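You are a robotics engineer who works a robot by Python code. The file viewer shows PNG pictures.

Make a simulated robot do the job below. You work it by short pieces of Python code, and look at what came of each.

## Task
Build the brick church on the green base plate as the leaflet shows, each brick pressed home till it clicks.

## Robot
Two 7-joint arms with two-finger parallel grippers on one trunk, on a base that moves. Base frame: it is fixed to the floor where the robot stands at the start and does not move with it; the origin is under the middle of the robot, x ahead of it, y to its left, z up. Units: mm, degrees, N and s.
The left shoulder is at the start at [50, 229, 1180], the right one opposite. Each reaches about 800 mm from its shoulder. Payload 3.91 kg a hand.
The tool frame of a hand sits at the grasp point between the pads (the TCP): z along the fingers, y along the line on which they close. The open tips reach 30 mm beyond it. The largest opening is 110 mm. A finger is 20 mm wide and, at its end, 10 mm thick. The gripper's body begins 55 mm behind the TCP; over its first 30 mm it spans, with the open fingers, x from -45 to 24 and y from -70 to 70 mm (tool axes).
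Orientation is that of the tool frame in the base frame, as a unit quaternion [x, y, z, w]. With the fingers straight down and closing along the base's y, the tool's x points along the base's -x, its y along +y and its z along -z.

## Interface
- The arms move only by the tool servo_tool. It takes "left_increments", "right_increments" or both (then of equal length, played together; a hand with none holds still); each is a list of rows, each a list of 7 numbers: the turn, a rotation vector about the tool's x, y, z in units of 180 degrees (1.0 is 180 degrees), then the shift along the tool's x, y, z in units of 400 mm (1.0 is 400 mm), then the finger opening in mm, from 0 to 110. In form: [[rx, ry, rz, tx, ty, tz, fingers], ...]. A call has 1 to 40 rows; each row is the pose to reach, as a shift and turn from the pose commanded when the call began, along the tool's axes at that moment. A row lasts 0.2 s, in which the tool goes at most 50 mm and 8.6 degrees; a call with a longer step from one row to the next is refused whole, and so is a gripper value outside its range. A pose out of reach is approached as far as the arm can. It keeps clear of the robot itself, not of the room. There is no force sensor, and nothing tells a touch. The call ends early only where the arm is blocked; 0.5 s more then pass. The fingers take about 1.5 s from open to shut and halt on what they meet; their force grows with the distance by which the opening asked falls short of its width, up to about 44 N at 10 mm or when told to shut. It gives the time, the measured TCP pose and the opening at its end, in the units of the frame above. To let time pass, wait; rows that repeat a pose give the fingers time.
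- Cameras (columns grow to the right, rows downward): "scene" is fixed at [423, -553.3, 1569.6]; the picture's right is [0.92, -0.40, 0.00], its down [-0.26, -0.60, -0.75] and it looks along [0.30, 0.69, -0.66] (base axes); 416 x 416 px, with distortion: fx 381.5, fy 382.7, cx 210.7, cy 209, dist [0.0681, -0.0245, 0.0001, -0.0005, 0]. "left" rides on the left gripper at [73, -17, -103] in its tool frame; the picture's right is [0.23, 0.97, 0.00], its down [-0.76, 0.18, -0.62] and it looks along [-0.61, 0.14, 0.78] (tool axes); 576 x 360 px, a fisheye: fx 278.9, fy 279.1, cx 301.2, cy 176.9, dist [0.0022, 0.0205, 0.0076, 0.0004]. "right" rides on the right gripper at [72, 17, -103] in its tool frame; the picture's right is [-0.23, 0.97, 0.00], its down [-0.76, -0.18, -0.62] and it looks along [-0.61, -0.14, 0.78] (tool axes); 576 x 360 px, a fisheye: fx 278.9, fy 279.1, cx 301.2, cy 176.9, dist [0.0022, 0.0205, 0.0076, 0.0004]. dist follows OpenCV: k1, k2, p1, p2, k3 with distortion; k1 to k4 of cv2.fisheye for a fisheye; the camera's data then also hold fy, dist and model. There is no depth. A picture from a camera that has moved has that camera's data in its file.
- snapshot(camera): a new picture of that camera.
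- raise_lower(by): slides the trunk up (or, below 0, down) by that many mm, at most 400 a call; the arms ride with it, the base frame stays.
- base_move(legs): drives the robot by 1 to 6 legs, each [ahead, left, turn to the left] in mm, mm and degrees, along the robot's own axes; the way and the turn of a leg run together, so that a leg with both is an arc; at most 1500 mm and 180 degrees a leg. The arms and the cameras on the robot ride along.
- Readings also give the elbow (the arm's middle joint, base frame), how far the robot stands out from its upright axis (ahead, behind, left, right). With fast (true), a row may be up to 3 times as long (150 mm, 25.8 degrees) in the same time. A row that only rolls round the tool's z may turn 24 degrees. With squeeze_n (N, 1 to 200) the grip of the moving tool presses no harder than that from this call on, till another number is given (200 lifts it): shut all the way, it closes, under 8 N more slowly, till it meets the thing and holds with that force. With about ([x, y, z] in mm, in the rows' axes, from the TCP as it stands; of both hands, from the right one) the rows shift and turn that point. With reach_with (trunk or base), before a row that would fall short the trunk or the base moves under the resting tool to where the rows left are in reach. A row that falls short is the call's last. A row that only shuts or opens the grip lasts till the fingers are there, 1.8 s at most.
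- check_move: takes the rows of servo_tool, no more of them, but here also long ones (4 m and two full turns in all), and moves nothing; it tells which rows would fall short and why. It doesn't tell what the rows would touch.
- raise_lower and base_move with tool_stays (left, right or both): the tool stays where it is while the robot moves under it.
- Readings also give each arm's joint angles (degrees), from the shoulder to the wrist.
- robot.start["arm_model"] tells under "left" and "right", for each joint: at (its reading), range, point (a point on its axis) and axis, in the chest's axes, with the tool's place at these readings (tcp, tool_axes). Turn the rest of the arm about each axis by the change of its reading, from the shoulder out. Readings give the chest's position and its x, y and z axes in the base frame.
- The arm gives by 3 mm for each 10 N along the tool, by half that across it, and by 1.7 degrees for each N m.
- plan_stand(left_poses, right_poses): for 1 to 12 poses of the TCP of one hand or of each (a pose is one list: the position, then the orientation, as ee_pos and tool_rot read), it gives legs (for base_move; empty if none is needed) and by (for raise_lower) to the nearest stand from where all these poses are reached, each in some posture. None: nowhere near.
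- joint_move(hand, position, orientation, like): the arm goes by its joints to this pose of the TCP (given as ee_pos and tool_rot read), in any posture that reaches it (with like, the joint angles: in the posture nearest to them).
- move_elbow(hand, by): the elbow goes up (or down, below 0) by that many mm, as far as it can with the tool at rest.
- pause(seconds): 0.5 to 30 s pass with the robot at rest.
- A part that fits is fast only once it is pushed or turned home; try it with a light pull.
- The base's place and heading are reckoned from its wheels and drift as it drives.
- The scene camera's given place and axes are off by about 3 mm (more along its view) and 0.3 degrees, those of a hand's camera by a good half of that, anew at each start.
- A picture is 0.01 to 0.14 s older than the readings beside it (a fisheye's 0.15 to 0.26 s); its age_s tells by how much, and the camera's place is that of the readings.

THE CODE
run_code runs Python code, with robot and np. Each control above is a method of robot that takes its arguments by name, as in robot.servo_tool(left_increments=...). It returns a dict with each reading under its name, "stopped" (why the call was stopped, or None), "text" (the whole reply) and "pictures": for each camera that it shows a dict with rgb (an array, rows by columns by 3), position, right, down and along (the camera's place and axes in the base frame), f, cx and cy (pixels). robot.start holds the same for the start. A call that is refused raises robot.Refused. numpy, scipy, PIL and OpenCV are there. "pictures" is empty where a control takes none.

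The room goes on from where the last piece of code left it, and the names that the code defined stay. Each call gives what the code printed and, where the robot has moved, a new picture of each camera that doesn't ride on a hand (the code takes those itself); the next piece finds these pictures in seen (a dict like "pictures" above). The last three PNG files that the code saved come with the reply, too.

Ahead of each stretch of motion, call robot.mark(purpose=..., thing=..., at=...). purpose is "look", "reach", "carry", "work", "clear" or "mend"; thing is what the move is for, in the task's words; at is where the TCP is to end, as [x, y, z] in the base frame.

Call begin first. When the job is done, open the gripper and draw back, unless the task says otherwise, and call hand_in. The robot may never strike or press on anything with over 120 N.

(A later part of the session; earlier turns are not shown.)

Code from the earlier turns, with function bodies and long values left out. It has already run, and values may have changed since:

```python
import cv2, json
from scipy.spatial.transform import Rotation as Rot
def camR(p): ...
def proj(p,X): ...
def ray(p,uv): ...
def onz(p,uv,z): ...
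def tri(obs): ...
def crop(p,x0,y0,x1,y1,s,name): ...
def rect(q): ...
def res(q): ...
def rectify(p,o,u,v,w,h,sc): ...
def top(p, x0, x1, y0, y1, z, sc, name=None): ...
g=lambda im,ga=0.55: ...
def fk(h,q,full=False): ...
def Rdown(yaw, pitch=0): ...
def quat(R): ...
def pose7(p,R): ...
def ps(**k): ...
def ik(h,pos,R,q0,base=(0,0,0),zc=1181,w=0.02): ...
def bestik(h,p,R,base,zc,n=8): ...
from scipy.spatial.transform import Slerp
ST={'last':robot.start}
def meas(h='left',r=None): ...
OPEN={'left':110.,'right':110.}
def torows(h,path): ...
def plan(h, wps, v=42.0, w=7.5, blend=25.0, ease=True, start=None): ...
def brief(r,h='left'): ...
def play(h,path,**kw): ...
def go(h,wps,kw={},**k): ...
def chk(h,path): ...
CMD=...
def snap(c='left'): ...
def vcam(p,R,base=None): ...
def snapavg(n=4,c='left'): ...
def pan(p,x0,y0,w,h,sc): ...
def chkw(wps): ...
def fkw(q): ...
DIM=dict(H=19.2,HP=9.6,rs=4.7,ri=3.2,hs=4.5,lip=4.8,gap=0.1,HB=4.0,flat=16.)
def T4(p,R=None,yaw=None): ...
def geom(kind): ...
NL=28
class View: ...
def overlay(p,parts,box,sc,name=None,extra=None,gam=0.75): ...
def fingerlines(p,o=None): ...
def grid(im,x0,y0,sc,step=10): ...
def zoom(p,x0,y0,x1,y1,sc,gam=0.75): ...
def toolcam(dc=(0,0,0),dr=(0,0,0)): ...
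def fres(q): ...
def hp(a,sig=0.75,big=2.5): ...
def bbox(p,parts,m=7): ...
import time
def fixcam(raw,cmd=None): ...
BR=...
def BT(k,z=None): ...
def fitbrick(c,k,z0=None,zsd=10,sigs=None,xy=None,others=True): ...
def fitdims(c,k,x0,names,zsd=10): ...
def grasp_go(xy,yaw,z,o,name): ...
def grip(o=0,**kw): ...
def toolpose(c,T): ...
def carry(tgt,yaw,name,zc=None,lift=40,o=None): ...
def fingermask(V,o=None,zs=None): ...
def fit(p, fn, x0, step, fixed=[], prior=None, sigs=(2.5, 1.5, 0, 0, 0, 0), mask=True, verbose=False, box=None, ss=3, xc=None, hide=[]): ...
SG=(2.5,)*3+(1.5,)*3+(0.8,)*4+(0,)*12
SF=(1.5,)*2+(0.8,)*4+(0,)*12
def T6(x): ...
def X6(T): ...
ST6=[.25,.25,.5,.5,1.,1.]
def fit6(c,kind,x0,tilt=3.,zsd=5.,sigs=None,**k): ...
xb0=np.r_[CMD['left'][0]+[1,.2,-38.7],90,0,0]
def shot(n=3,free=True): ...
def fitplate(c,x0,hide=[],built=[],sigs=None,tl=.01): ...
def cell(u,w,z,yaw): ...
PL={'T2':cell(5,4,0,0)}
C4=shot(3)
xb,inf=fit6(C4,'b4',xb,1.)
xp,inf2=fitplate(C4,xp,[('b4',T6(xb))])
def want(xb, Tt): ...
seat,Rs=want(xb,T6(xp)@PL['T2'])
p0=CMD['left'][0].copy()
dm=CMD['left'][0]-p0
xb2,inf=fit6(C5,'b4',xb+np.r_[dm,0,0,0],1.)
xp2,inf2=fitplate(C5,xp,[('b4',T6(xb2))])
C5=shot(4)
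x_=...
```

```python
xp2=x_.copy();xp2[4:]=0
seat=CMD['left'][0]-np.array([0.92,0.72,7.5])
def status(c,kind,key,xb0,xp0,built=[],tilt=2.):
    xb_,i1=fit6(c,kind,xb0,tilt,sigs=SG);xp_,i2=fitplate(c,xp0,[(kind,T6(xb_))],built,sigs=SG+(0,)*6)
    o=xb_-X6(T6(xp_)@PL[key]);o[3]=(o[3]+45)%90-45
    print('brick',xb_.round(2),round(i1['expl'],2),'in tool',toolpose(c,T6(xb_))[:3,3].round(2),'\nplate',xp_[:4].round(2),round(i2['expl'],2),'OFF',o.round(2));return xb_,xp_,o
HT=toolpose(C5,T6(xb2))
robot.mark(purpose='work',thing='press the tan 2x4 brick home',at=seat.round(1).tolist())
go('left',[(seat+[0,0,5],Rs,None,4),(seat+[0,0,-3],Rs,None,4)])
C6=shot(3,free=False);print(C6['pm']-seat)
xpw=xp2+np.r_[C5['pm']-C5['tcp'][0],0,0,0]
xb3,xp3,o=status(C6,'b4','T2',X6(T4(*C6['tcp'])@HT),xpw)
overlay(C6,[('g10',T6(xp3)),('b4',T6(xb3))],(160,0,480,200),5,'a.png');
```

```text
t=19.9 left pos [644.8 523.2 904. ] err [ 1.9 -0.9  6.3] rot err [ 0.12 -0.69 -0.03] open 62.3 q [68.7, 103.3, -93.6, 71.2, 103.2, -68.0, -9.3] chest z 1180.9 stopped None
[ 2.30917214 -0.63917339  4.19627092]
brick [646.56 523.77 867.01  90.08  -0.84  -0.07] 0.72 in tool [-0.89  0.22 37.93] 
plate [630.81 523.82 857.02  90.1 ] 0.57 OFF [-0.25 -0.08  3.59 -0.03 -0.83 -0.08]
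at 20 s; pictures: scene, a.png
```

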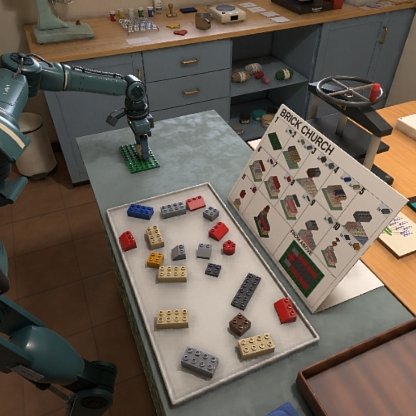

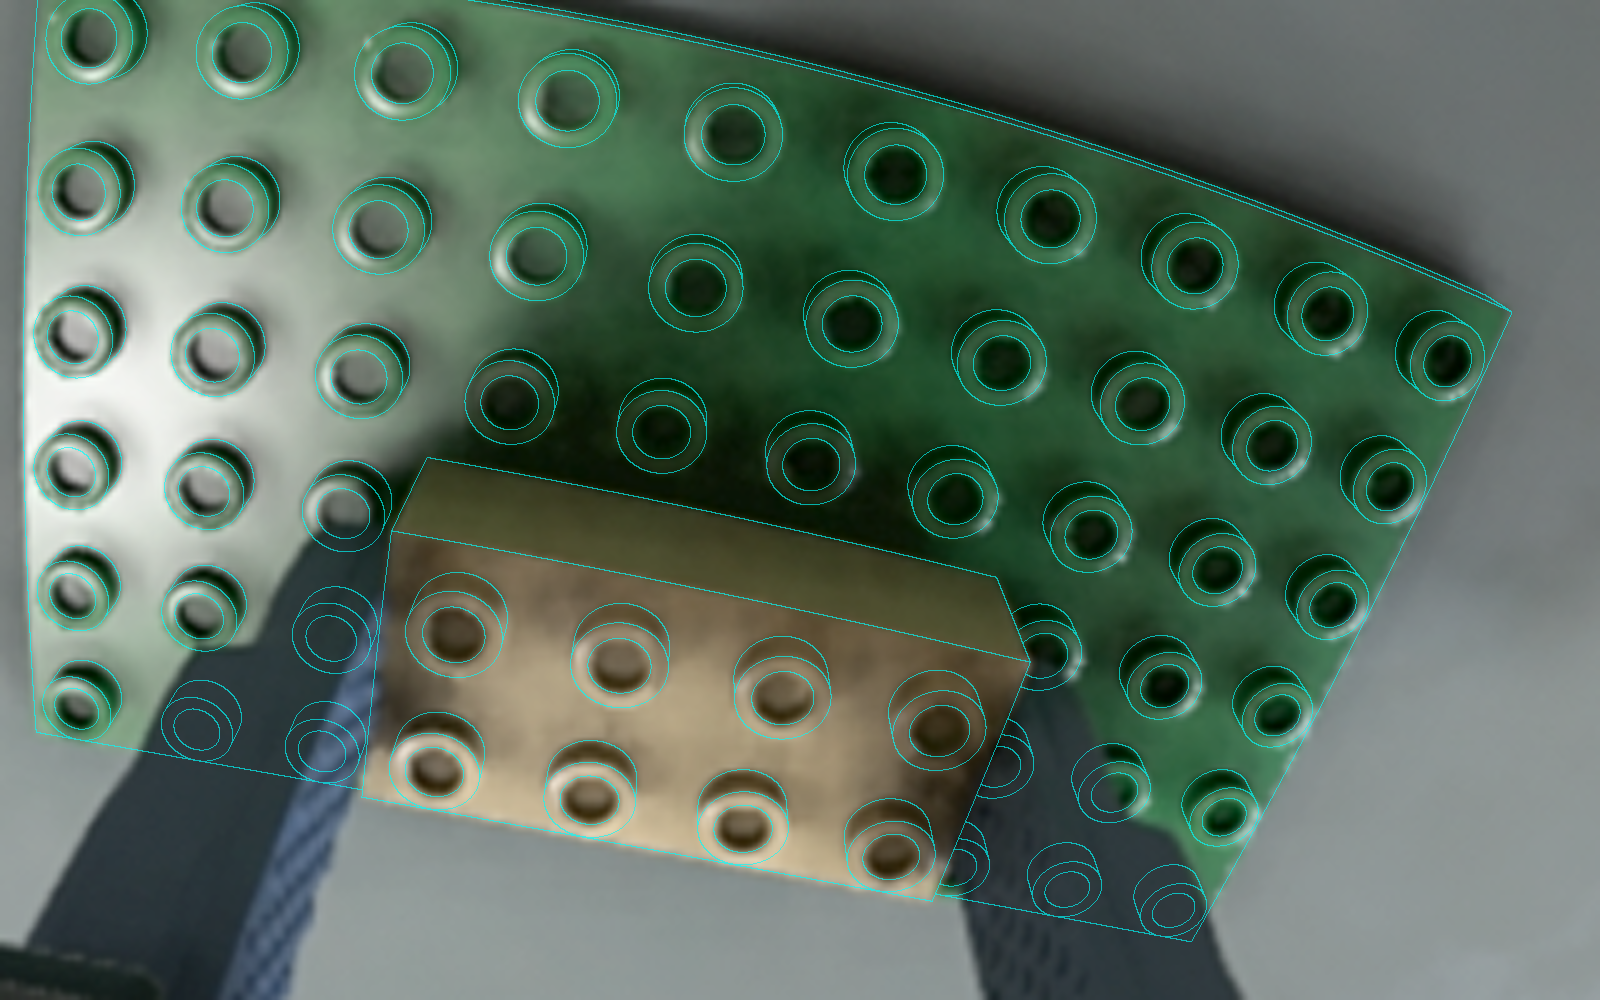

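```python
go('left',[(seat+[0,0,-8.5],Rs,None,4)])
C7=shot(3,free=False);print(C7['pm']-seat)
xb3,xp3,o=status(C7,'b4','T2',X6(T4(*C7['tcp'])@HT),xp3)
overlay(C7,[('g10',T6(xp3)),('b4',T6(xb3))],(160,0,480,200),5,'a.png');
```

```text
t=20.7 left pos [644.  523.8 901.7] err [ 1.1 -0.3  9.5] rot err [ 0.   -0.8  -0.03] open 62.3 q [68.5, 103.0, -94.1, 70.8, 103.7, -67.4, -9.6] chest z 1180.7 stopped None
[ 1.38155786 -0.1177073   1.63765831]
brick [645.82 524.35 864.18  90.18  -0.84  -0.22] 0.72 in tool [-1.01  0.34 38.21] 
plate [629.92 524.27 857.26  90.11] 0.57 OFF [-0.11  0.05  0.52  0.07 -0.83 -0.24]
at 21 s; pictures: scene, a.png
```

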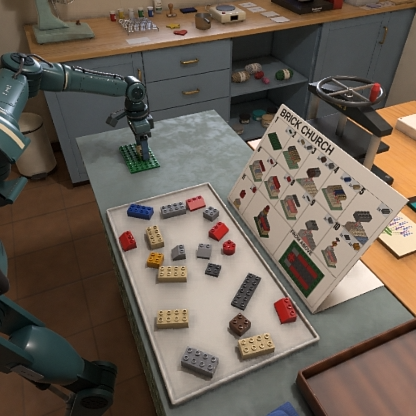

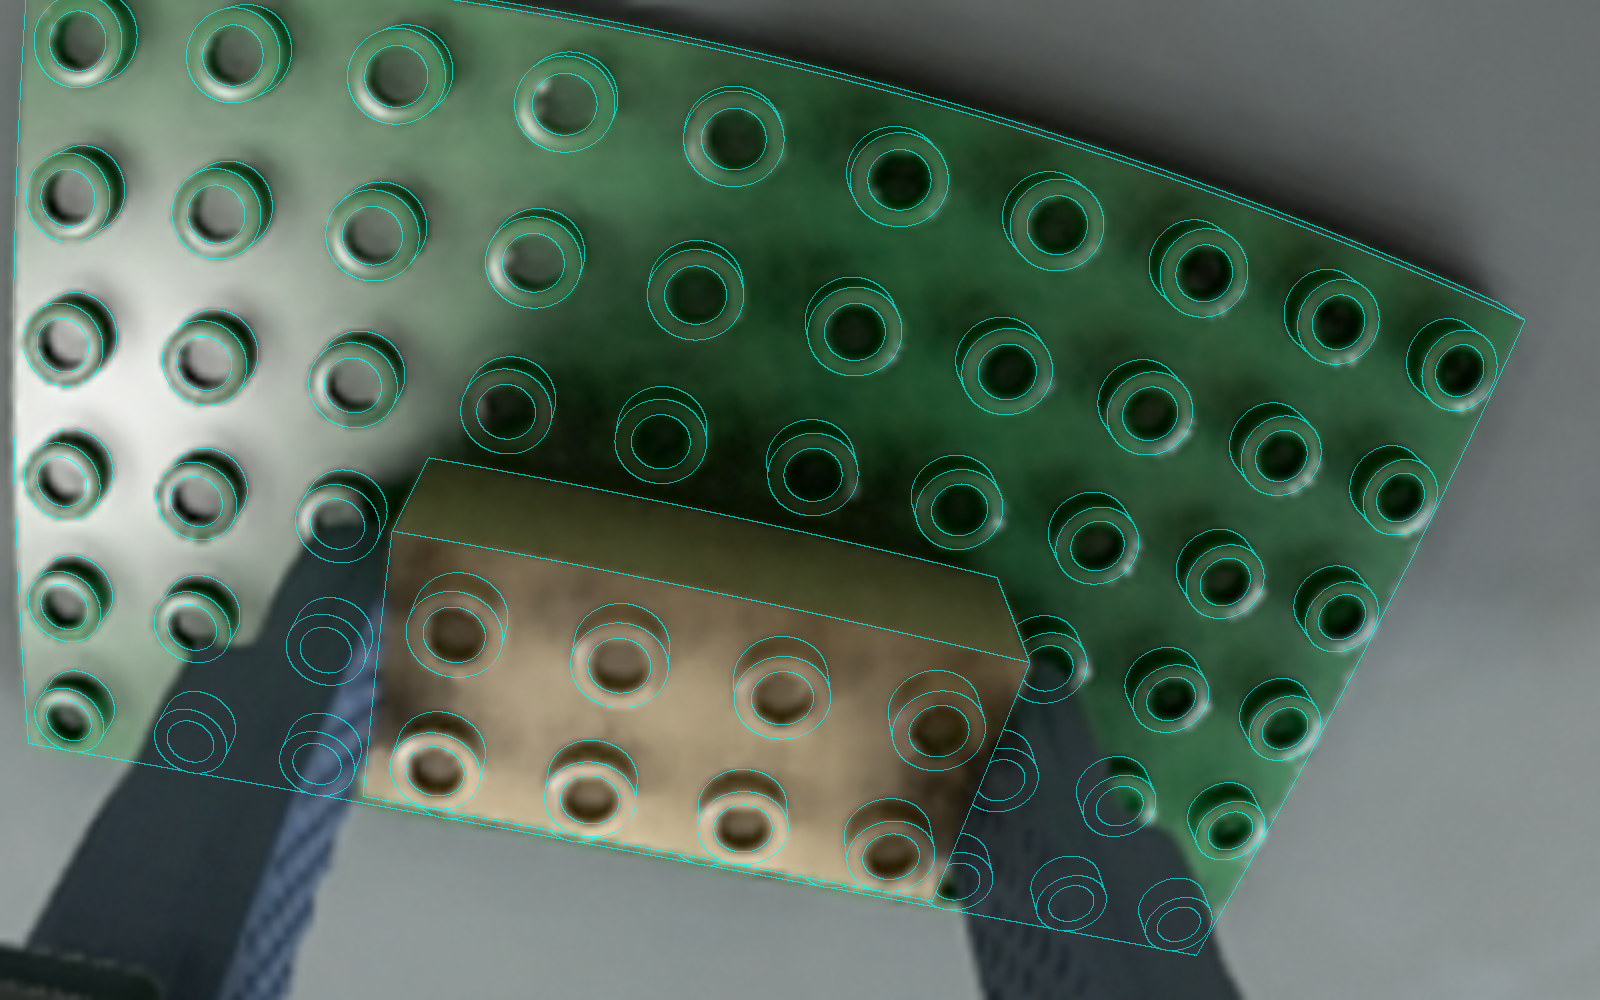

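```python
go('left',[(seat+[0,0,-12],Rs,None,4)])
C7b=shot(2,free=False);print(C7b['pm']-seat)
xb3,xp3,o=status(C7b,'b4','T2',X6(T4(*C7b['tcp'])@HT),xp3)
robot.mark(purpose='work',thing='light pull on the tan 2x4 brick',at=(seat+[0,0,3]).round(1).tolist())
go('left',[(seat+[0,0,3],Rs,None,8)])
C8=shot(3,free=False);print(C8['pm']-seat)
xb3,xp3,o=status(C8,'b4','T2',X6(T4(*C8['tcp'])@HT),xp3)
overlay(C8,[('g10',T6(xp3)),('b4',T6(xb3))],(160,0,480,200),5,'a.png');
```

```text
t=21.5 left pos [644.  523.9 901.5] err [ 1.1 -0.2 12.8] rot err [-0.11 -0.8   0.08] open 62.3 q [68.5, 102.8, -94.3, 70.2, 104.3, -67.5, -10.2] chest z 1180.8 stopped None
[0.80315612 0.02673271 1.84698302]
brick [645.26 524.38 864.34  90.27  -0.85  -0.05] 0.73 in tool [-1.05  0.35 38.25] 
plate [629.31 524.31 857.7   90.15] 0.57 OFF [-0.05  0.03  0.24  0.12 -0.84 -0.07]
t=22.7 left pos [643.8 523.2 904. ] err [ 0.9 -0.9  0.3] rot err [ 0.    0.   -0.03] open 62.3 q [68.3, 103.2, -93.1, 71.1, 103.2, -68.7, -9.4] chest z 1180.4 stopped None
[ 0.9451272  -0.42692676  3.44029766]
brick [644.91 524.01 865.96  90.09  -0.16  -0.16] 0.71 in tool [-1.04  0.33 38.22] 
plate [629.   524.02 859.55  89.95] 0.58 OFF [-0.09  0.01  0.01  0.14 -0.16 -0.16]
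at 23 s; pictures: scene, a.png
```

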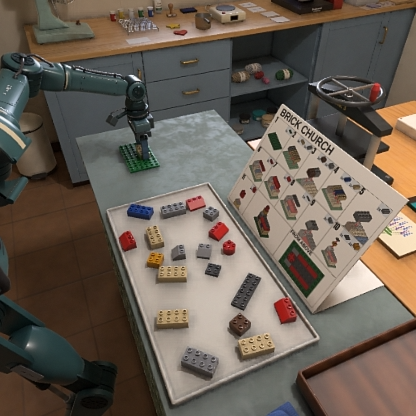

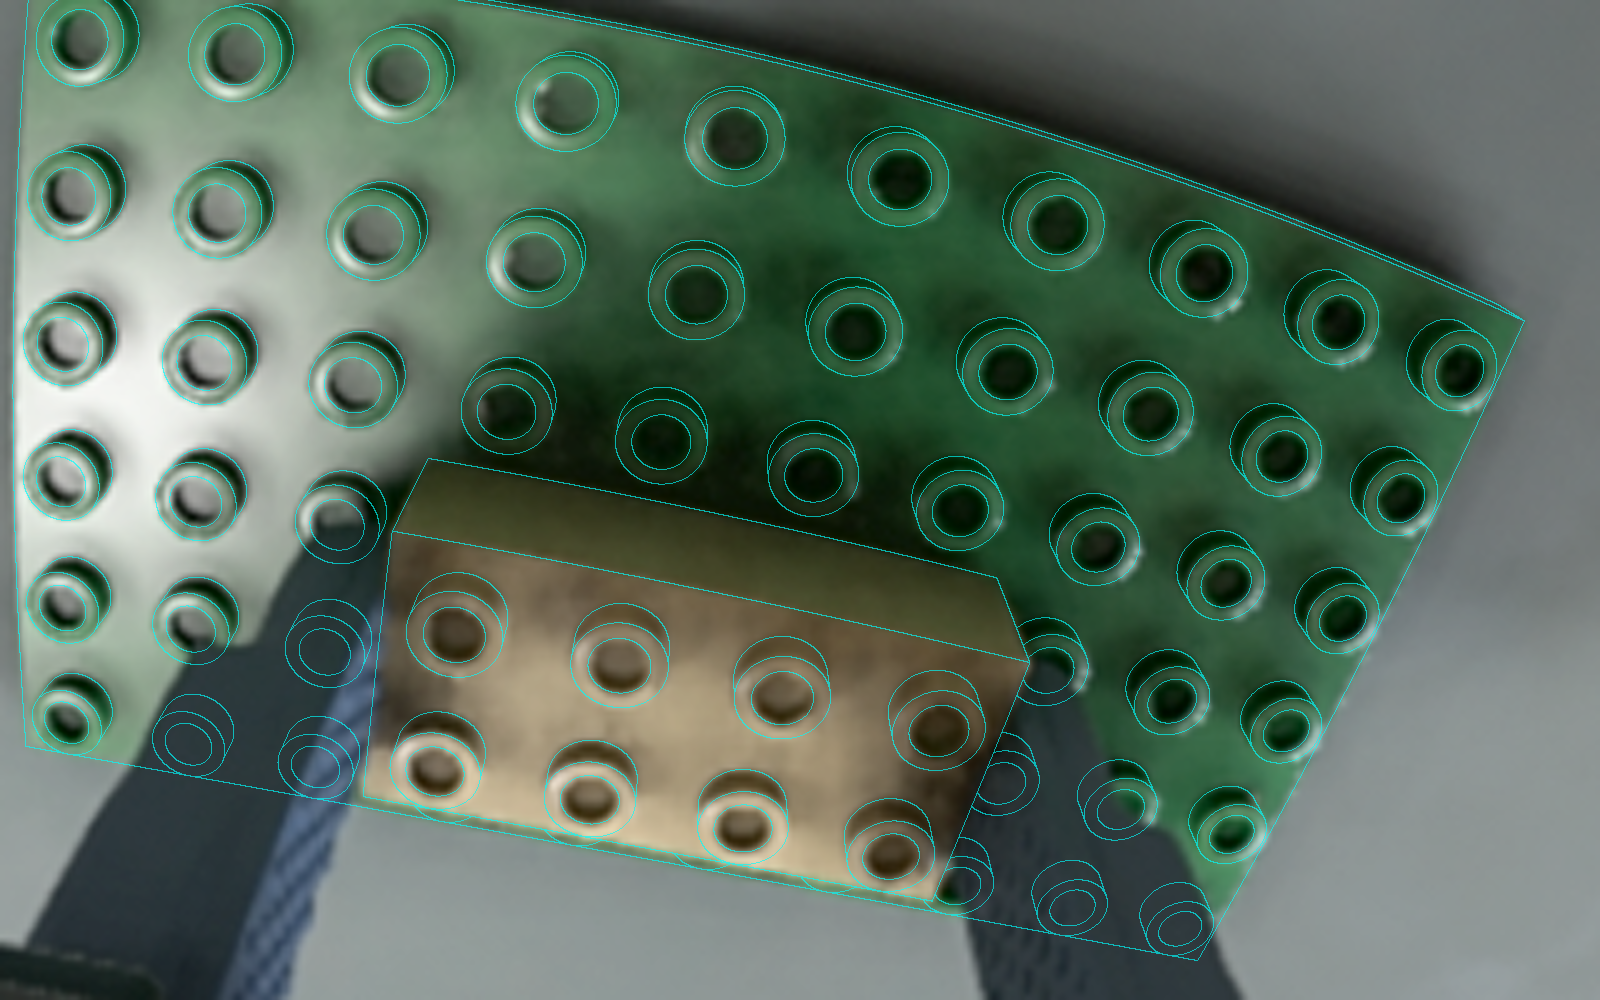

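```python
XP=np.array([628.05,524.45,856.8,90.0,0,0]);BUILT=[('b4',PL['T2'])];del BR['T2']
PL.update(T1=cell(5,2,0,0),G2=cell(2,3,0,90),T3=cell(8,3,0,90))
def slerp(R0,R1,t): return Slerp([0,1],Rot.from_matrix(np.array([R0,R1])))(t).as_matrix()
def yawof(R): return np.degrees(np.arctan2(-R[0,1],R[1,1]))
def okpath(pl):
    rr=robot.check_move(left_increments=torows('left',pl[:40]))
    if 'every row' not in rr['text']: print(rr['text']);return False
    return True
def release(o,z=None,name=''):
    p,R=CMD['left'];p=p.copy()
    if z is not None and abs(z-p[2])>0.05: p[2]=z;rows=[(p,R,OPEN['left']),(p,R,o)]
    else: rows=[(p,R,o)]
    robot.mark(purpose='clear',thing=name,at=p.round(1).tolist())
    return play('left',rows)
def travel(tgt,yaw,o,zc,lift,o0=None,v=42,via=None):
    # up, over and down in one rounded path; yaw is unwrapped by the caller
    p,R=CMD['left'];tgt=np.array(tgt,float);y0=YAW[0]
    u=tgt-p;u[2]=0;L=np.linalg.norm(u);u/=L
    a=p+[0,0,lift];b=np.r_[(p+u*min(50,L/3))[:2],max(zc,a[2])];c=np.r_[(tgt-u*min(55,L/3))[:2],zc]
    mid=(b+c)/2 if via is None else np.array(via,float)
    Y=lambda t:Rdown(y0+(yaw-y0)*t)
    pl=plan('left',[(a,R,o0,20),(b,Y(.12),o0,36),(mid,Y(.52),o),(c,Y(.92),o),(tgt,Y(1),o,28)],v=v,w=8.2)
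    return pl
YAW=[0.]
def tobrick(k,yaw,o,name,zc=None,lift=28,off=(0,0),zh=936,via=None):
    b=BR[k];tgt=np.r_[np.array(b[1:3])+off,zh];p=CMD['left'][0]
    pl=travel(tgt,yaw,o,zc or max(p[2]+lift+8,zh+10),lift,via=via)
    if not okpath(pl):return None
    robot.mark(purpose='reach',thing=name,at=tgt.round(1).tolist())
    r=play('left',pl);YAW[0]=yaw
    c=shot(3);x,inf=fitbrick(c,k,z0=863.3,zsd=1.0,sigs=(4,4)+SG);print('seen',k,x.round(2),round(inf['expl'],2),'was',np.round(b[1:],1))
    return c,x,inf
def showpick(c,k,x,yaw,o,off=(0,0),name='a.png',ztip=9):
    R=Rdown(yaw);p=np.r_[x[:2]+off,x[2]+30+ztip];ex=[]
    for sg in(-1,1):
        for z in (30,30-15): ex.append(np.array([[10,sg*o/2,z],[-10,sg*o/2,z],[-10,sg*(o/2+10),z],[10,sg*(o/2+10),z],[10,sg*o/2,z]])@R.T+p)
    overlay(c,[(BR[k][0],T4(x[:3],yaw=x[3]))],(160,20,440,200),4,name,ex)
release(76,seat[2],'tan 2x4 brick (step 2)')
c,x,inf=tobrick('T1',-2.5,78,'second tan 2x4 brick (step 2)');showpick(c,'T1',x,x[3]-90,78)
```

```text
t=23.3 left pos [642.9 523.7 901.8] err [ 0.  -0.4  1.1] rot err [ 0.    0.   -0.03] open 76.1 q [68.1, 103.0, -93.6, 70.8, 103.5, -68.2, -9.5] chest z 1180.6 stopped None
t=26.6 left pos [565.5 134.2 936.1] err [0.4 1.1 0.1] rot err [-0.01 -0.34 -0.02] open 77.3 q [69.1, 82.8, -81.2, 130.8, 79.9, -82.5, 71.2] chest z 1184.1 stopped None
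seen T1 [565.46 130.49 864.4   87.76] 0.77 was [565.1 133.1  87.5]
at 27 s; pictures: scene, a.png
```

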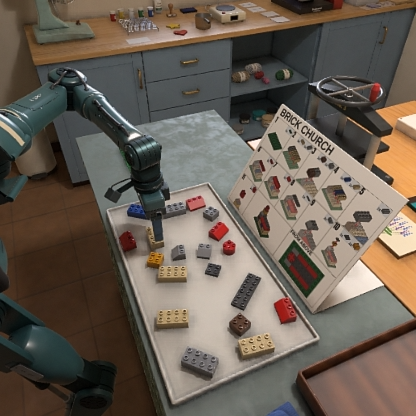

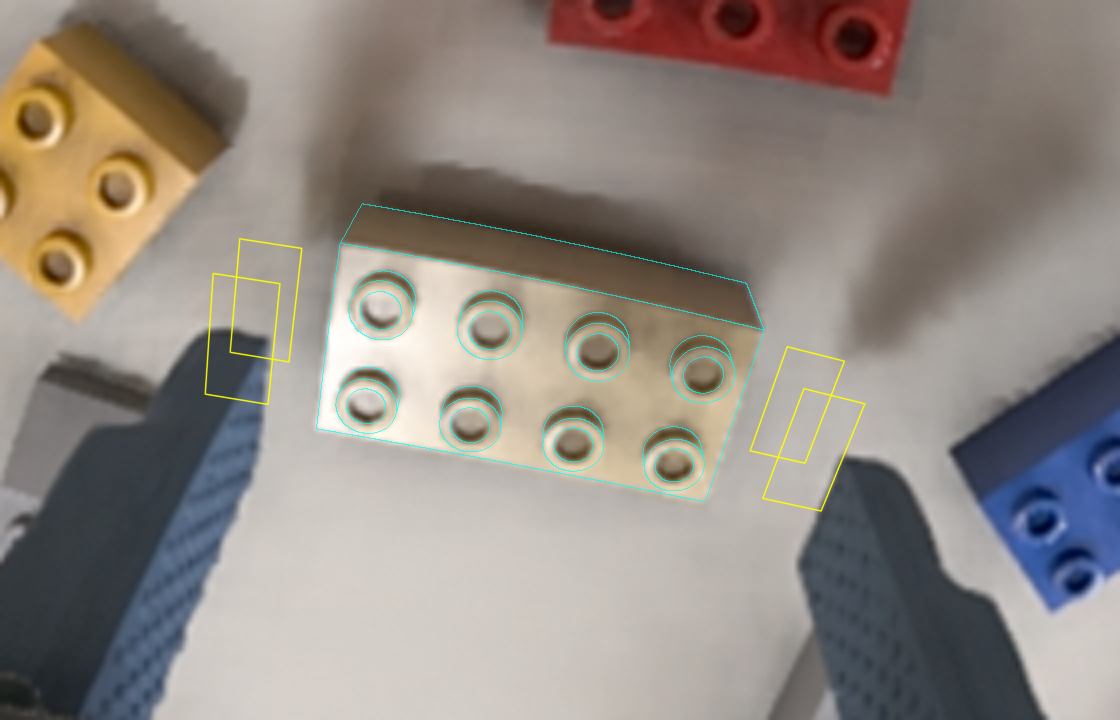

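```python
HELD={}
def pickup(k,x,yaw,o,name,ztip=9.,off=(0,0),close=0,kw={}):
    p=np.r_[x[:2]+off,x[2]+30+ztip];R=Rdown(yaw)
    robot.mark(purpose='reach',thing=name,at=p.round(1).tolist())
    pl=plan('left',[(np.r_[p[:2],max(p[2]+8,x[2]+30+26)],R,o,16),(p,R,o,14)])
    play('left',pl+[(p,R,close)],**kw);YAW[0]=yaw
    c=shot(3);kind=BR[k][0]
    xb,inf=fit6(c,kind,np.r_[x,0,0],1.,zsd=2.,sigs=SG);HT=toolpose(c,T6(xb))
    HELD.update(k=k,kind=kind,HT=HT,name=name,c=c,xb=xb);print('held',xb.round(2),round(inf['expl'],2),'in tool',HT[:3,3].round(2));return c,xb
def handfor(Tt,yaw):
    # upright hand near this yaw that puts the held brick at Tt
    R=Rdown(yaw);xb=X6(T4([0,0,0],R)@HELD['HT']);xt=X6(Tt);dy=(xt[3]-xb[3]+45)%90-45
    R=Rdown(yaw+dy);return xt[:3]-R@HELD['HT'][:3,3],yaw+dy
def look_place(key,free=True,name='a.png',xp0=None,tilt=1.5,n=3):
    c=shot(n,free);kind=HELD['kind'];xb0=X6(T4(*c['tcp'])@HELD['HT'])
    xp0=(XP if xp0 is None else xp0)+np.r_[c['tcp'][0]-CMD['left'][0],0,0,0]*0
    scene=[('g10',T6(xp0))]+[(k,T6(xp0)@T) for k,T in BUILT]
    xb,i1=fit6(c,kind,xb0,tilt,zsd=1.5,sigs=SF,fixed=[s for s in scene[1:] if np.linalg.norm(s[1][:3,3]-xb0[:3])<60])
    xp,i2=fitplate(c,xp0,[(kind,T6(xb))],BUILT,sigs=SG+(0,)*4)
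    o=xb-X6(T6(xp)@PL[key]);o[3]=(o[3]+45)%90-45
    print('brick',xb.round(2),round(i1['expl'],2),'in tool',toolpose(c,T6(xb))[:3,3].round(2),'| plate',xp[:4].round(2),round(i2['expl'],2),'\n   OFF',o.round(2))
    if name:overlay(c,[('g10',T6(xp))]+[(k,T6(xp)@T) for k,T in BUILT]+[(kind,T6(xb))],(150,0,470,220),4,name)
    return c,xb,xp,o
def toplace(key,yaw,away=(0,0),up=8.,zc=None,lift=32,clear=30.,via=None):
    global XP
    seat,yw=handfor(T6(XP)@PL[key],yaw);h=seat+np.r_[away,up];top_=seat+np.r_[away,max(clear,up+6)]
    p,R=CMD['left'];zc=zc or max(p[2]+lift+8,top_[2]+10)
    u=top_-p;u[2]=0;L=np.linalg.norm(u);u/=L;y0=YAW[0];Y=lambda t:Rdown(y0+(yw-y0)*t)
    b=np.r_[(p+u*50)[:2],zc];c=np.r_[(top_-u*45)[:2],zc];mid=(b+c)/2 if via is None else np.array(via,float)
    pl=plan('left',[(p+[0,0,lift],R,None,20),(b,Y(.12),None,36),(mid,Y(.55),None),(c,Y(.95),None),(top_+[0,0,4],Y(1),None,24),(top_,Y(1),None,5),(h,Y(1),None,10)],w=8.2)
    if not okpath(pl):return None
    robot.mark(purpose='carry',thing=HELD['name'],at=seat.round(1).tolist())
    play('left',pl);YAW[0]=yw
    c,xb,xp,o=look_place(key);XP=xp.copy();XP[4:]=0;HELD['HT']=toolpose(c,T6(xb));return o
pickup('T1',x,x[3]-90,78,'second tan 2x4 brick (step 2)');del BR['T1']
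o=toplace('T1',0,away=(-3,0))
```

```text
t=28.7 left pos [566.1 130.8 901.9] err [ 0.6  0.3 -1.5] rot err [-0.12 -0.11 -0.06] open 62.3 q [65.1, 80.9, -83.5, 128.8, 75.2, -78.3, 72.3] chest z 1184.0 stopped None
held [564.3  130.75 863.55  87.72  -0.52   0.19] 0.59 in tool [ 1.29  0.29 39.84]
t=32.5 left pos [610.8 524.6 910. ] err [ 0.5  0.4 -1. ] rot err [ 0.34 -0.11 -0.14] open 62.3 q [71.5, 109.7, -96.1, 79.1, 100.9, -68.2, -7.8] chest z 1182.5 stopped None
brick [608.41 524.51 871.98  89.8    0.02  -0.13] 0.67 in tool [ 1.97  0.16 39.07] | plate [629.19 524.35 857.53  90.13] 0.63 
   OFF [-4.78  0.2   8.05 -0.33  0.03 -0.13]
at 33 s; pictures: scene, a.png
```

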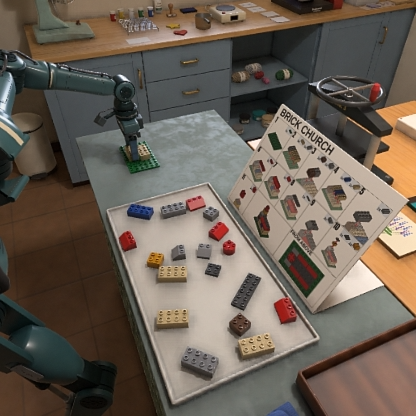

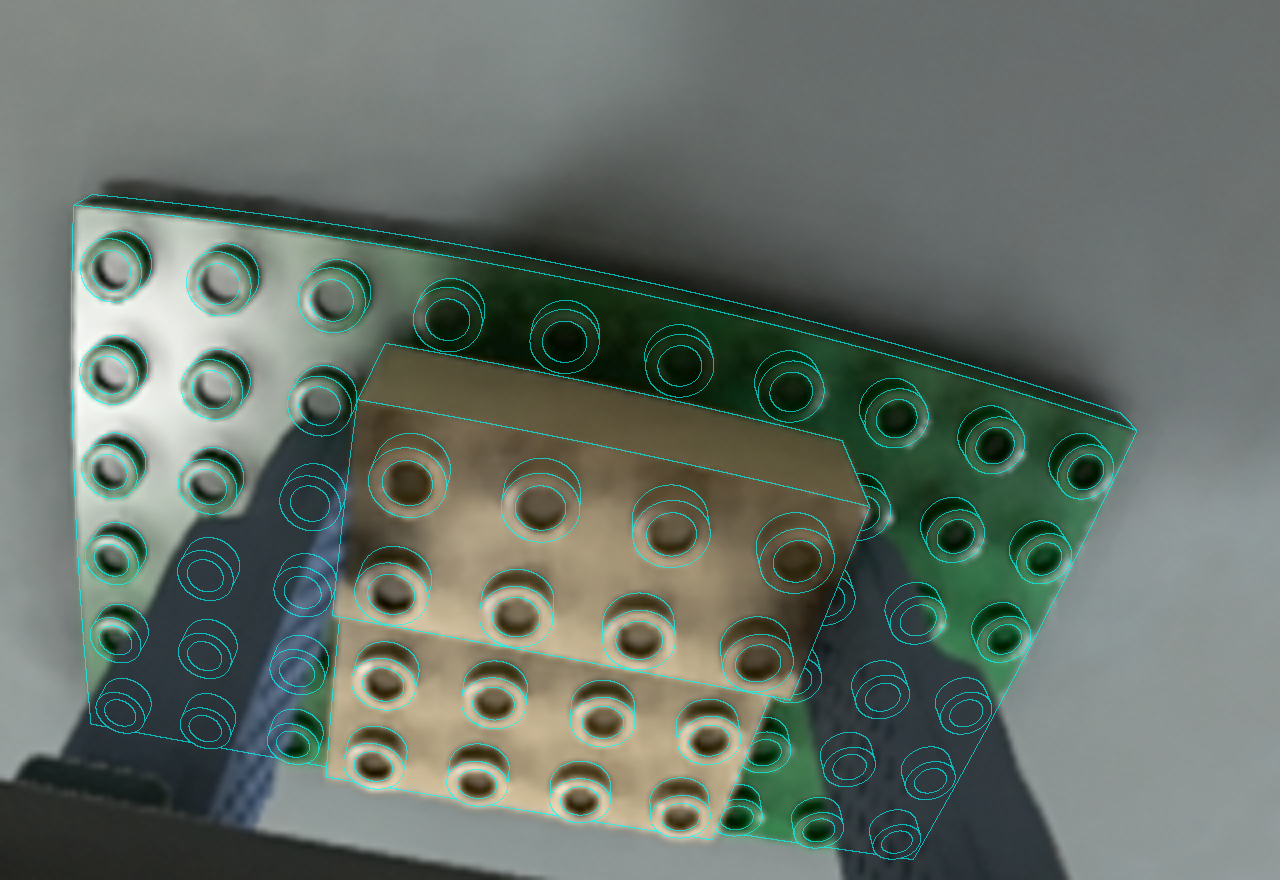

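```python
def seton(key,o,bias=(0,0),dz=2.0,look=True):
    p,R=CMD['left'];yw=YAW[0]-o[3];R1=Rdown(yw);HT=HELD['HT']
    seat=p+R@HT[:3,3]-o[:3]-R1@HT[:3,3]+np.r_[bias,0];HELD['seat']=seat;HELD['R']=R1
    robot.mark(purpose='carry',thing=HELD['name'],at=seat.round(1).tolist())
    go('left',[(seat+[0,0,min(6.5,o[2])],R1,None,4),(seat+[0,0,dz],R1,None,3)]);YAW[0]=yw
    if look:
        c,xb,xp,o=look_place(key,free=False);HELD['xp']=xp;print('   hand above seat',(c['pm']-seat).round(2));return o
def presspull(key,depth=12.,pull=3.5):
    global XP
    seat,R=HELD['seat'],HELD['R']
    robot.mark(purpose='work',thing='press home and pull lightly: '+HELD['name'],at=seat.round(1).tolist())
    pl=plan('left',[(seat-[0,0,depth],R,None,5)]);play('left',pl+[pl[-1]])
    zp=ST['last']['left_ee_pos'][2]
    go('left',[(seat+[0,0,pull],R,None,8)])
    xp0=HELD.get('xp',XP).copy();xp0[2]+=pull-1
    c,xb,xp,o=look_place(key,free=False,xp0=xp0);print('   pressed at',round(zp-seat[2],2),'hand above seat',(c['pm']-seat).round(2))
    if abs(o[2])<1.2 and np.abs(o[:2]).max()<1:
        XP[:2]=xp[:2]-(c['pm']-CMD['left'][0])[:2];XP[3]=xp[3];BUILT.append((HELD['kind'],PL[key]));print('   FAST');return True
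    print('   NOT SEATED');return False
o=seton('T1',o,bias=(0.1,0))
```

```text
t=33.6 left pos [615.7 522.9 907.4] err [ 0.5 -1.1  2.4] rot err [-0.11 -0.    0.1 ] open 62.3 q [71.5, 108.3, -96.6, 77.3, 101.8, -68.0, -8.0] chest z 1182.6 stopped None
brick [614.43 523.08 868.18  90.37  -0.07   0.3 ] 0.69 in tool [ 1.93  0.18 39.04] | plate [630.62 523.16 857.83  90.44] 0.62 
   OFF [-0.19  0.04  3.95 -0.07 -0.06  0.3 ]
   hand above seat [ 1.13 -0.94  4.22]
at 34 s; pictures: scene, a.png
```

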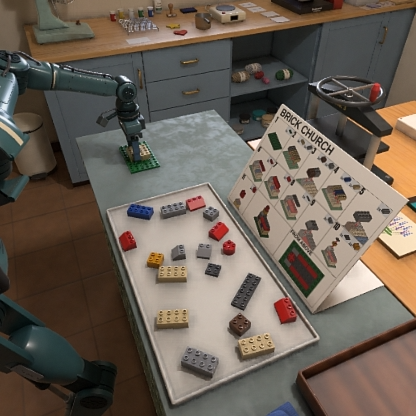

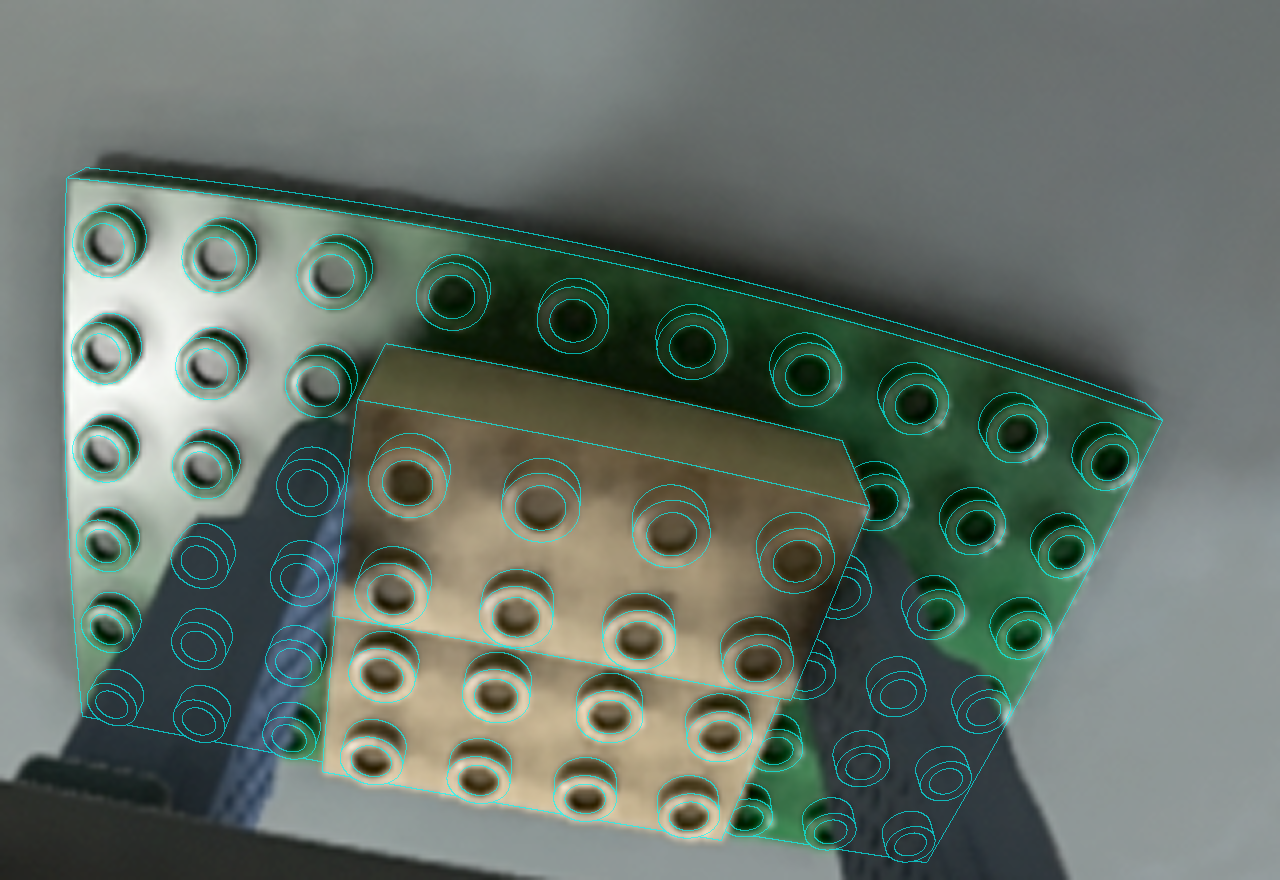

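```python
if presspull('T1'):
    release(76,HELD['seat'][2]+0.3,HELD['name'])
    res=tobrick('G2',44,74,'grey 2x4 brick (step 2)',via=[620,150,950])
    if res: c,x,inf=res;showpick(c,'G2',x,x[3]+90,74,name='b.png')
```

```text
t=34.9 left pos [615.9 523.3 904.3] err [ 0.7 -0.7 13.3] rot err [-0.11 -0.23  0.1 ] open 62.3 q [71.3, 107.7, -97.5, 76.5, 102.4, -66.9, -8.5] chest z 1181.6 stopped None
t=36.2 left pos [615.  524.1 906.8] err [-0.2  0.1  0.3] rot err [-0.23  0.23 -0.01] open 62.3 q [71.1, 108.3, -96.1, 77.5, 101.9, -68.2, -7.9] chest z 1183.6 stopped None
brick [614.11 524.27 867.51  90.42   0.17  -0.04] 0.68 in tool [ 1.71  0.37 39.39] | plate [630.15 524.14 861.12  90.36] 0.63 
   OFF [-0.03  0.23 -0.    0.06  0.17 -0.05]
   pressed at 1.31 hand above seat [0.74 0.12 3.9 ]
   FAST
t=36.8 left pos [616.1 524.6 903.4] err [0.9 0.6 0.1] rot err [ 0.11  0.   -0.01] open 76.4 q [70.9, 108.2, -96.7, 77.5, 101.8, -67.2, -7.7] chest z 1183.7 stopped None
t=41.7 left pos [ 547.3 -214.2  934.1] err [ 1.3  0.9 -1.9] rot err [ 0.19 -0.17  0.16] open 74.8 q [76.0, 13.7, -82.9, 88.6, 76.1, -93.5, 143.1] chest z 1183.7 stopped None
seen G2 [ 544.55 -215.17  864.36  -45.34] 0.72 was [ 546.  -215.1  -45.6]
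at 42 s; pictures: scene, a.png, b.png
```

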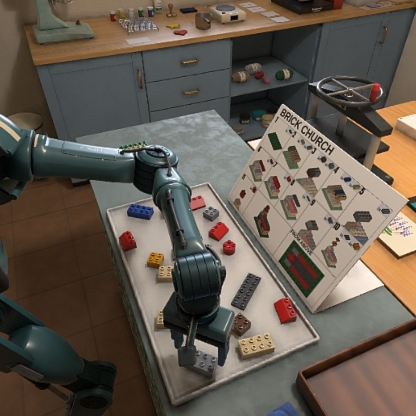

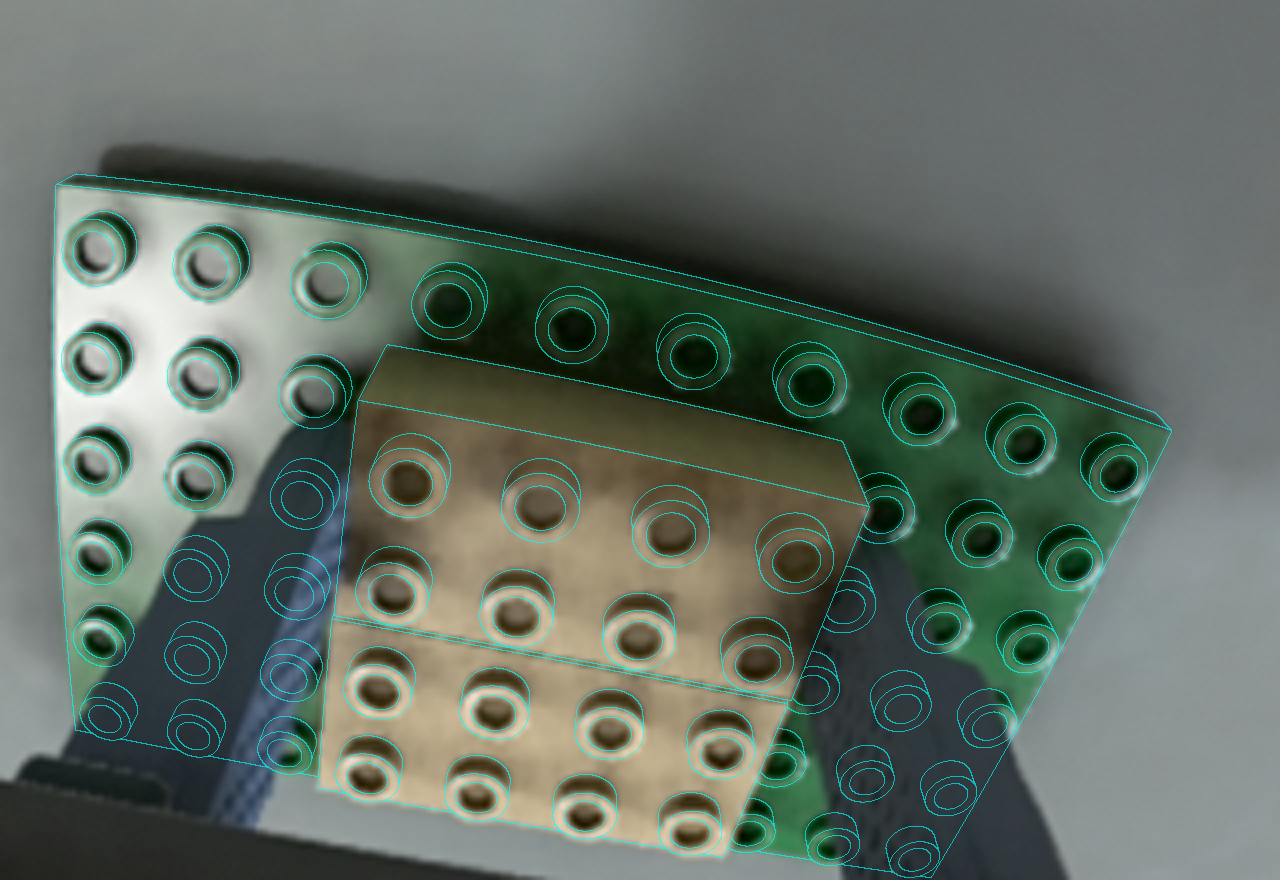

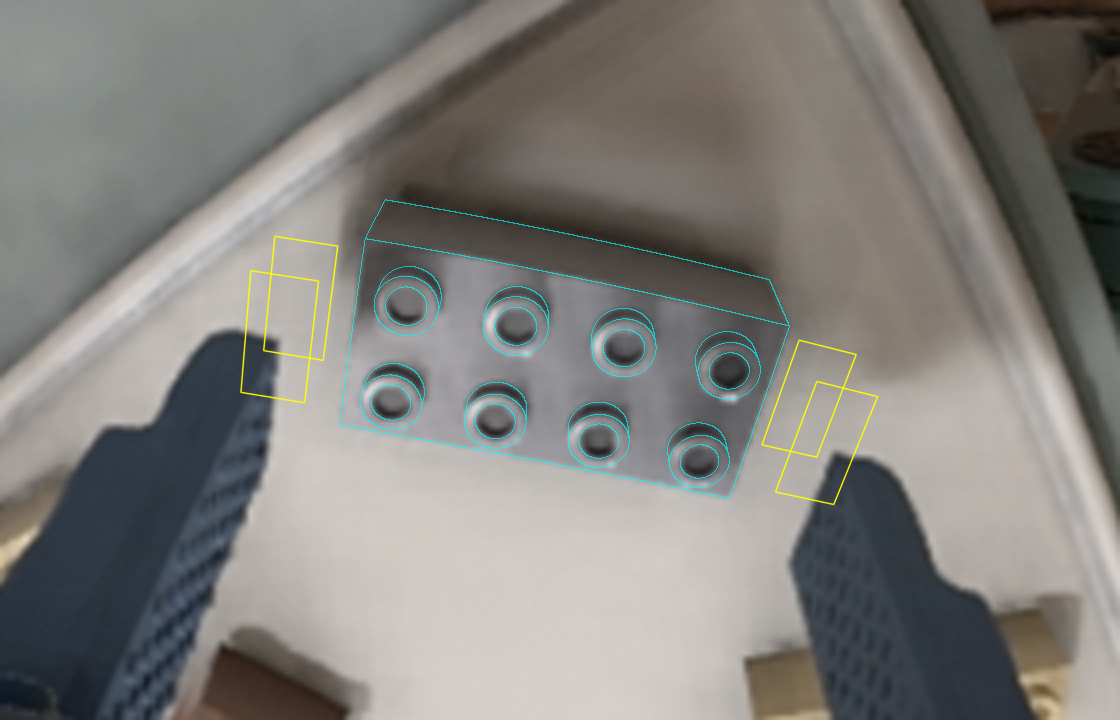

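```python
x[2]=864.6
pickup('G2',x,x[3]+90,74,'grey 2x4 brick (step 2)',ztip=9.5);del BR['G2']
o=toplace('G2',90,away=(0,3),via=[620,150,950])
if o is not None and np.abs(o[:2]).max()<7 and 5.5<o[2]<11: o=seton('G2',o,bias=(0,-0.1))
```

```text
t=43.8 left pos [ 545.5 -215.6  904.1] err [ 1.  -0.4  0. ] rot err [ 0.19 -0.17  0.01] open 62.3 q [72.9, 13.5, -84.5, 87.4, 73.3, -90.8, 142.9] chest z 1183.7 stopped None
held [ 543.98 -215.28  863.43  -45.43    0.52    0.04] 0.65 in tool [ 0.65  0.29 40.67]
t=49.5 left pos [629.9 574.1 912.4] err [ 0.5 -1.6 -0.2] rot err [ 0.32 -0.16  0.  ] open 62.3 q [64.1, 103.2, -92.2, 61.1, 109.2, -69.0, 70.0] chest z 1180.4 stopped None
brick [629.46 574.93 872.22   0.19   0.61  -0.45] 0.68 in tool [ 0.92  0.09 40.38] | plate [627.51 525.36 855.58  90.34] 0.79 
   OFF [ 2.23  1.57 10.24 -0.14  0.62 -0.46]
t=50.6 left pos [627.6 573.6 908.4] err [ 0.4 -0.4  4. ] rot err [ 0.33 -0.32 -0.14] open 62.3 q [63.9, 103.2, -93.3, 61.5, 109.9, -67.7, 70.1] chest z 1180.4 stopped None
brick [627.89 573.18 867.49   0.33   1.36  -0.35] 0.76 in tool [ 0.33  0.23 40.9 ] | plate [628.12 524.42 858.1   90.37] 0.8 
   OFF [ 0.08  0.76  2.98 -0.04  1.37 -0.36]
   hand above seat [ 0.71 -0.69  6.03]
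at 51 s; pictures: scene, a.png
```

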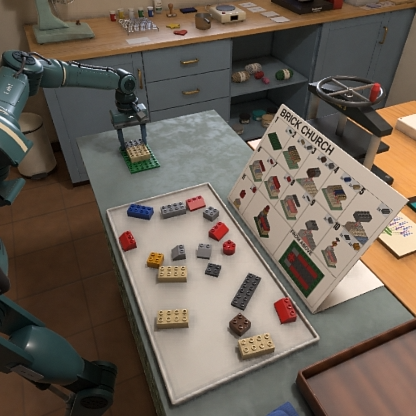

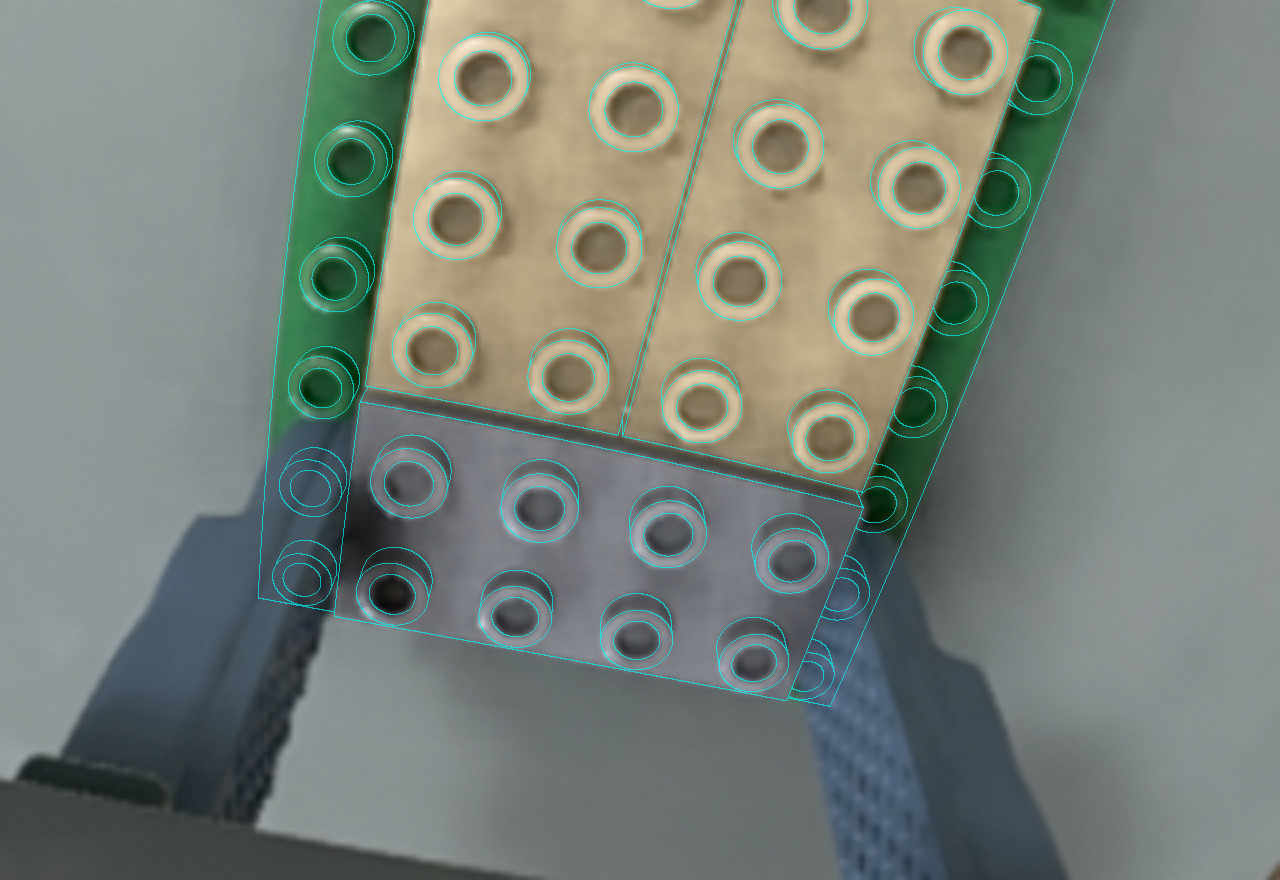

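```python
HELD['seat'][2]+=1.0
if presspull('G2'):
    release(76,HELD['seat'][2]+0.3,HELD['name'])
    res=tobrick('T3',67,76,'third tan 2x4 brick (step 2)')
    if res: c,x,inf=res;showpick(c,'T3',x,x[3]+90,76,name='b.png')
```

```text
t=51.9 left pos [627.2 572.9 903.6] err [ 0.  -1.1 12.2] rot err [ 0.24 -0.24  0.02] open 62.3 q [63.7, 102.2, -94.3, 59.9, 111.1, -67.3, 69.1] chest z 1179.9 stopped None
t=53.3 left pos [629.  574.2 906.5] err [ 1.8  0.2 -0.4] rot err [-0.    0.16  0.02] open 62.3 q [63.5, 102.9, -92.9, 61.1, 110.0, -68.3, 70.0] chest z 1180.1 stopped None
brick [627.79 572.89 866.82   0.42   0.08   0.17] 0.78 in tool [ 1.03  0.2  40.28] | plate [628.05 524.83 860.38  90.36] 0.79 
   OFF [0.04 0.06 0.03 0.06 0.09 0.18]
   pressed at 0.23 hand above seat [ 0.9  -0.08  3.73]
   FAST
t=54.0 left pos [628.3 574.  904.2] err [1.1 0.  0.5] rot err [0.   0.   0.02] open 76.3 q [63.5, 102.8, -93.4, 60.9, 110.4, -67.8, 69.8] chest z 1180.2 stopped None
t=58.1 left pos [570.6   1.8 936.8] err [ 2.2 -0.2  0.8] rot err [ 0.  0. -0.] open 76.3 q [70.7, 55.2, -78.6, 121.5, 78.3, -91.8, 157.2] chest z 1182.3 stopped None
seen T3 [567.83   2.96 863.73 -23.57] 0.07 was [568.4   2.  -22.8]
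at 58 s; pictures: scene, a.png, b.png
```

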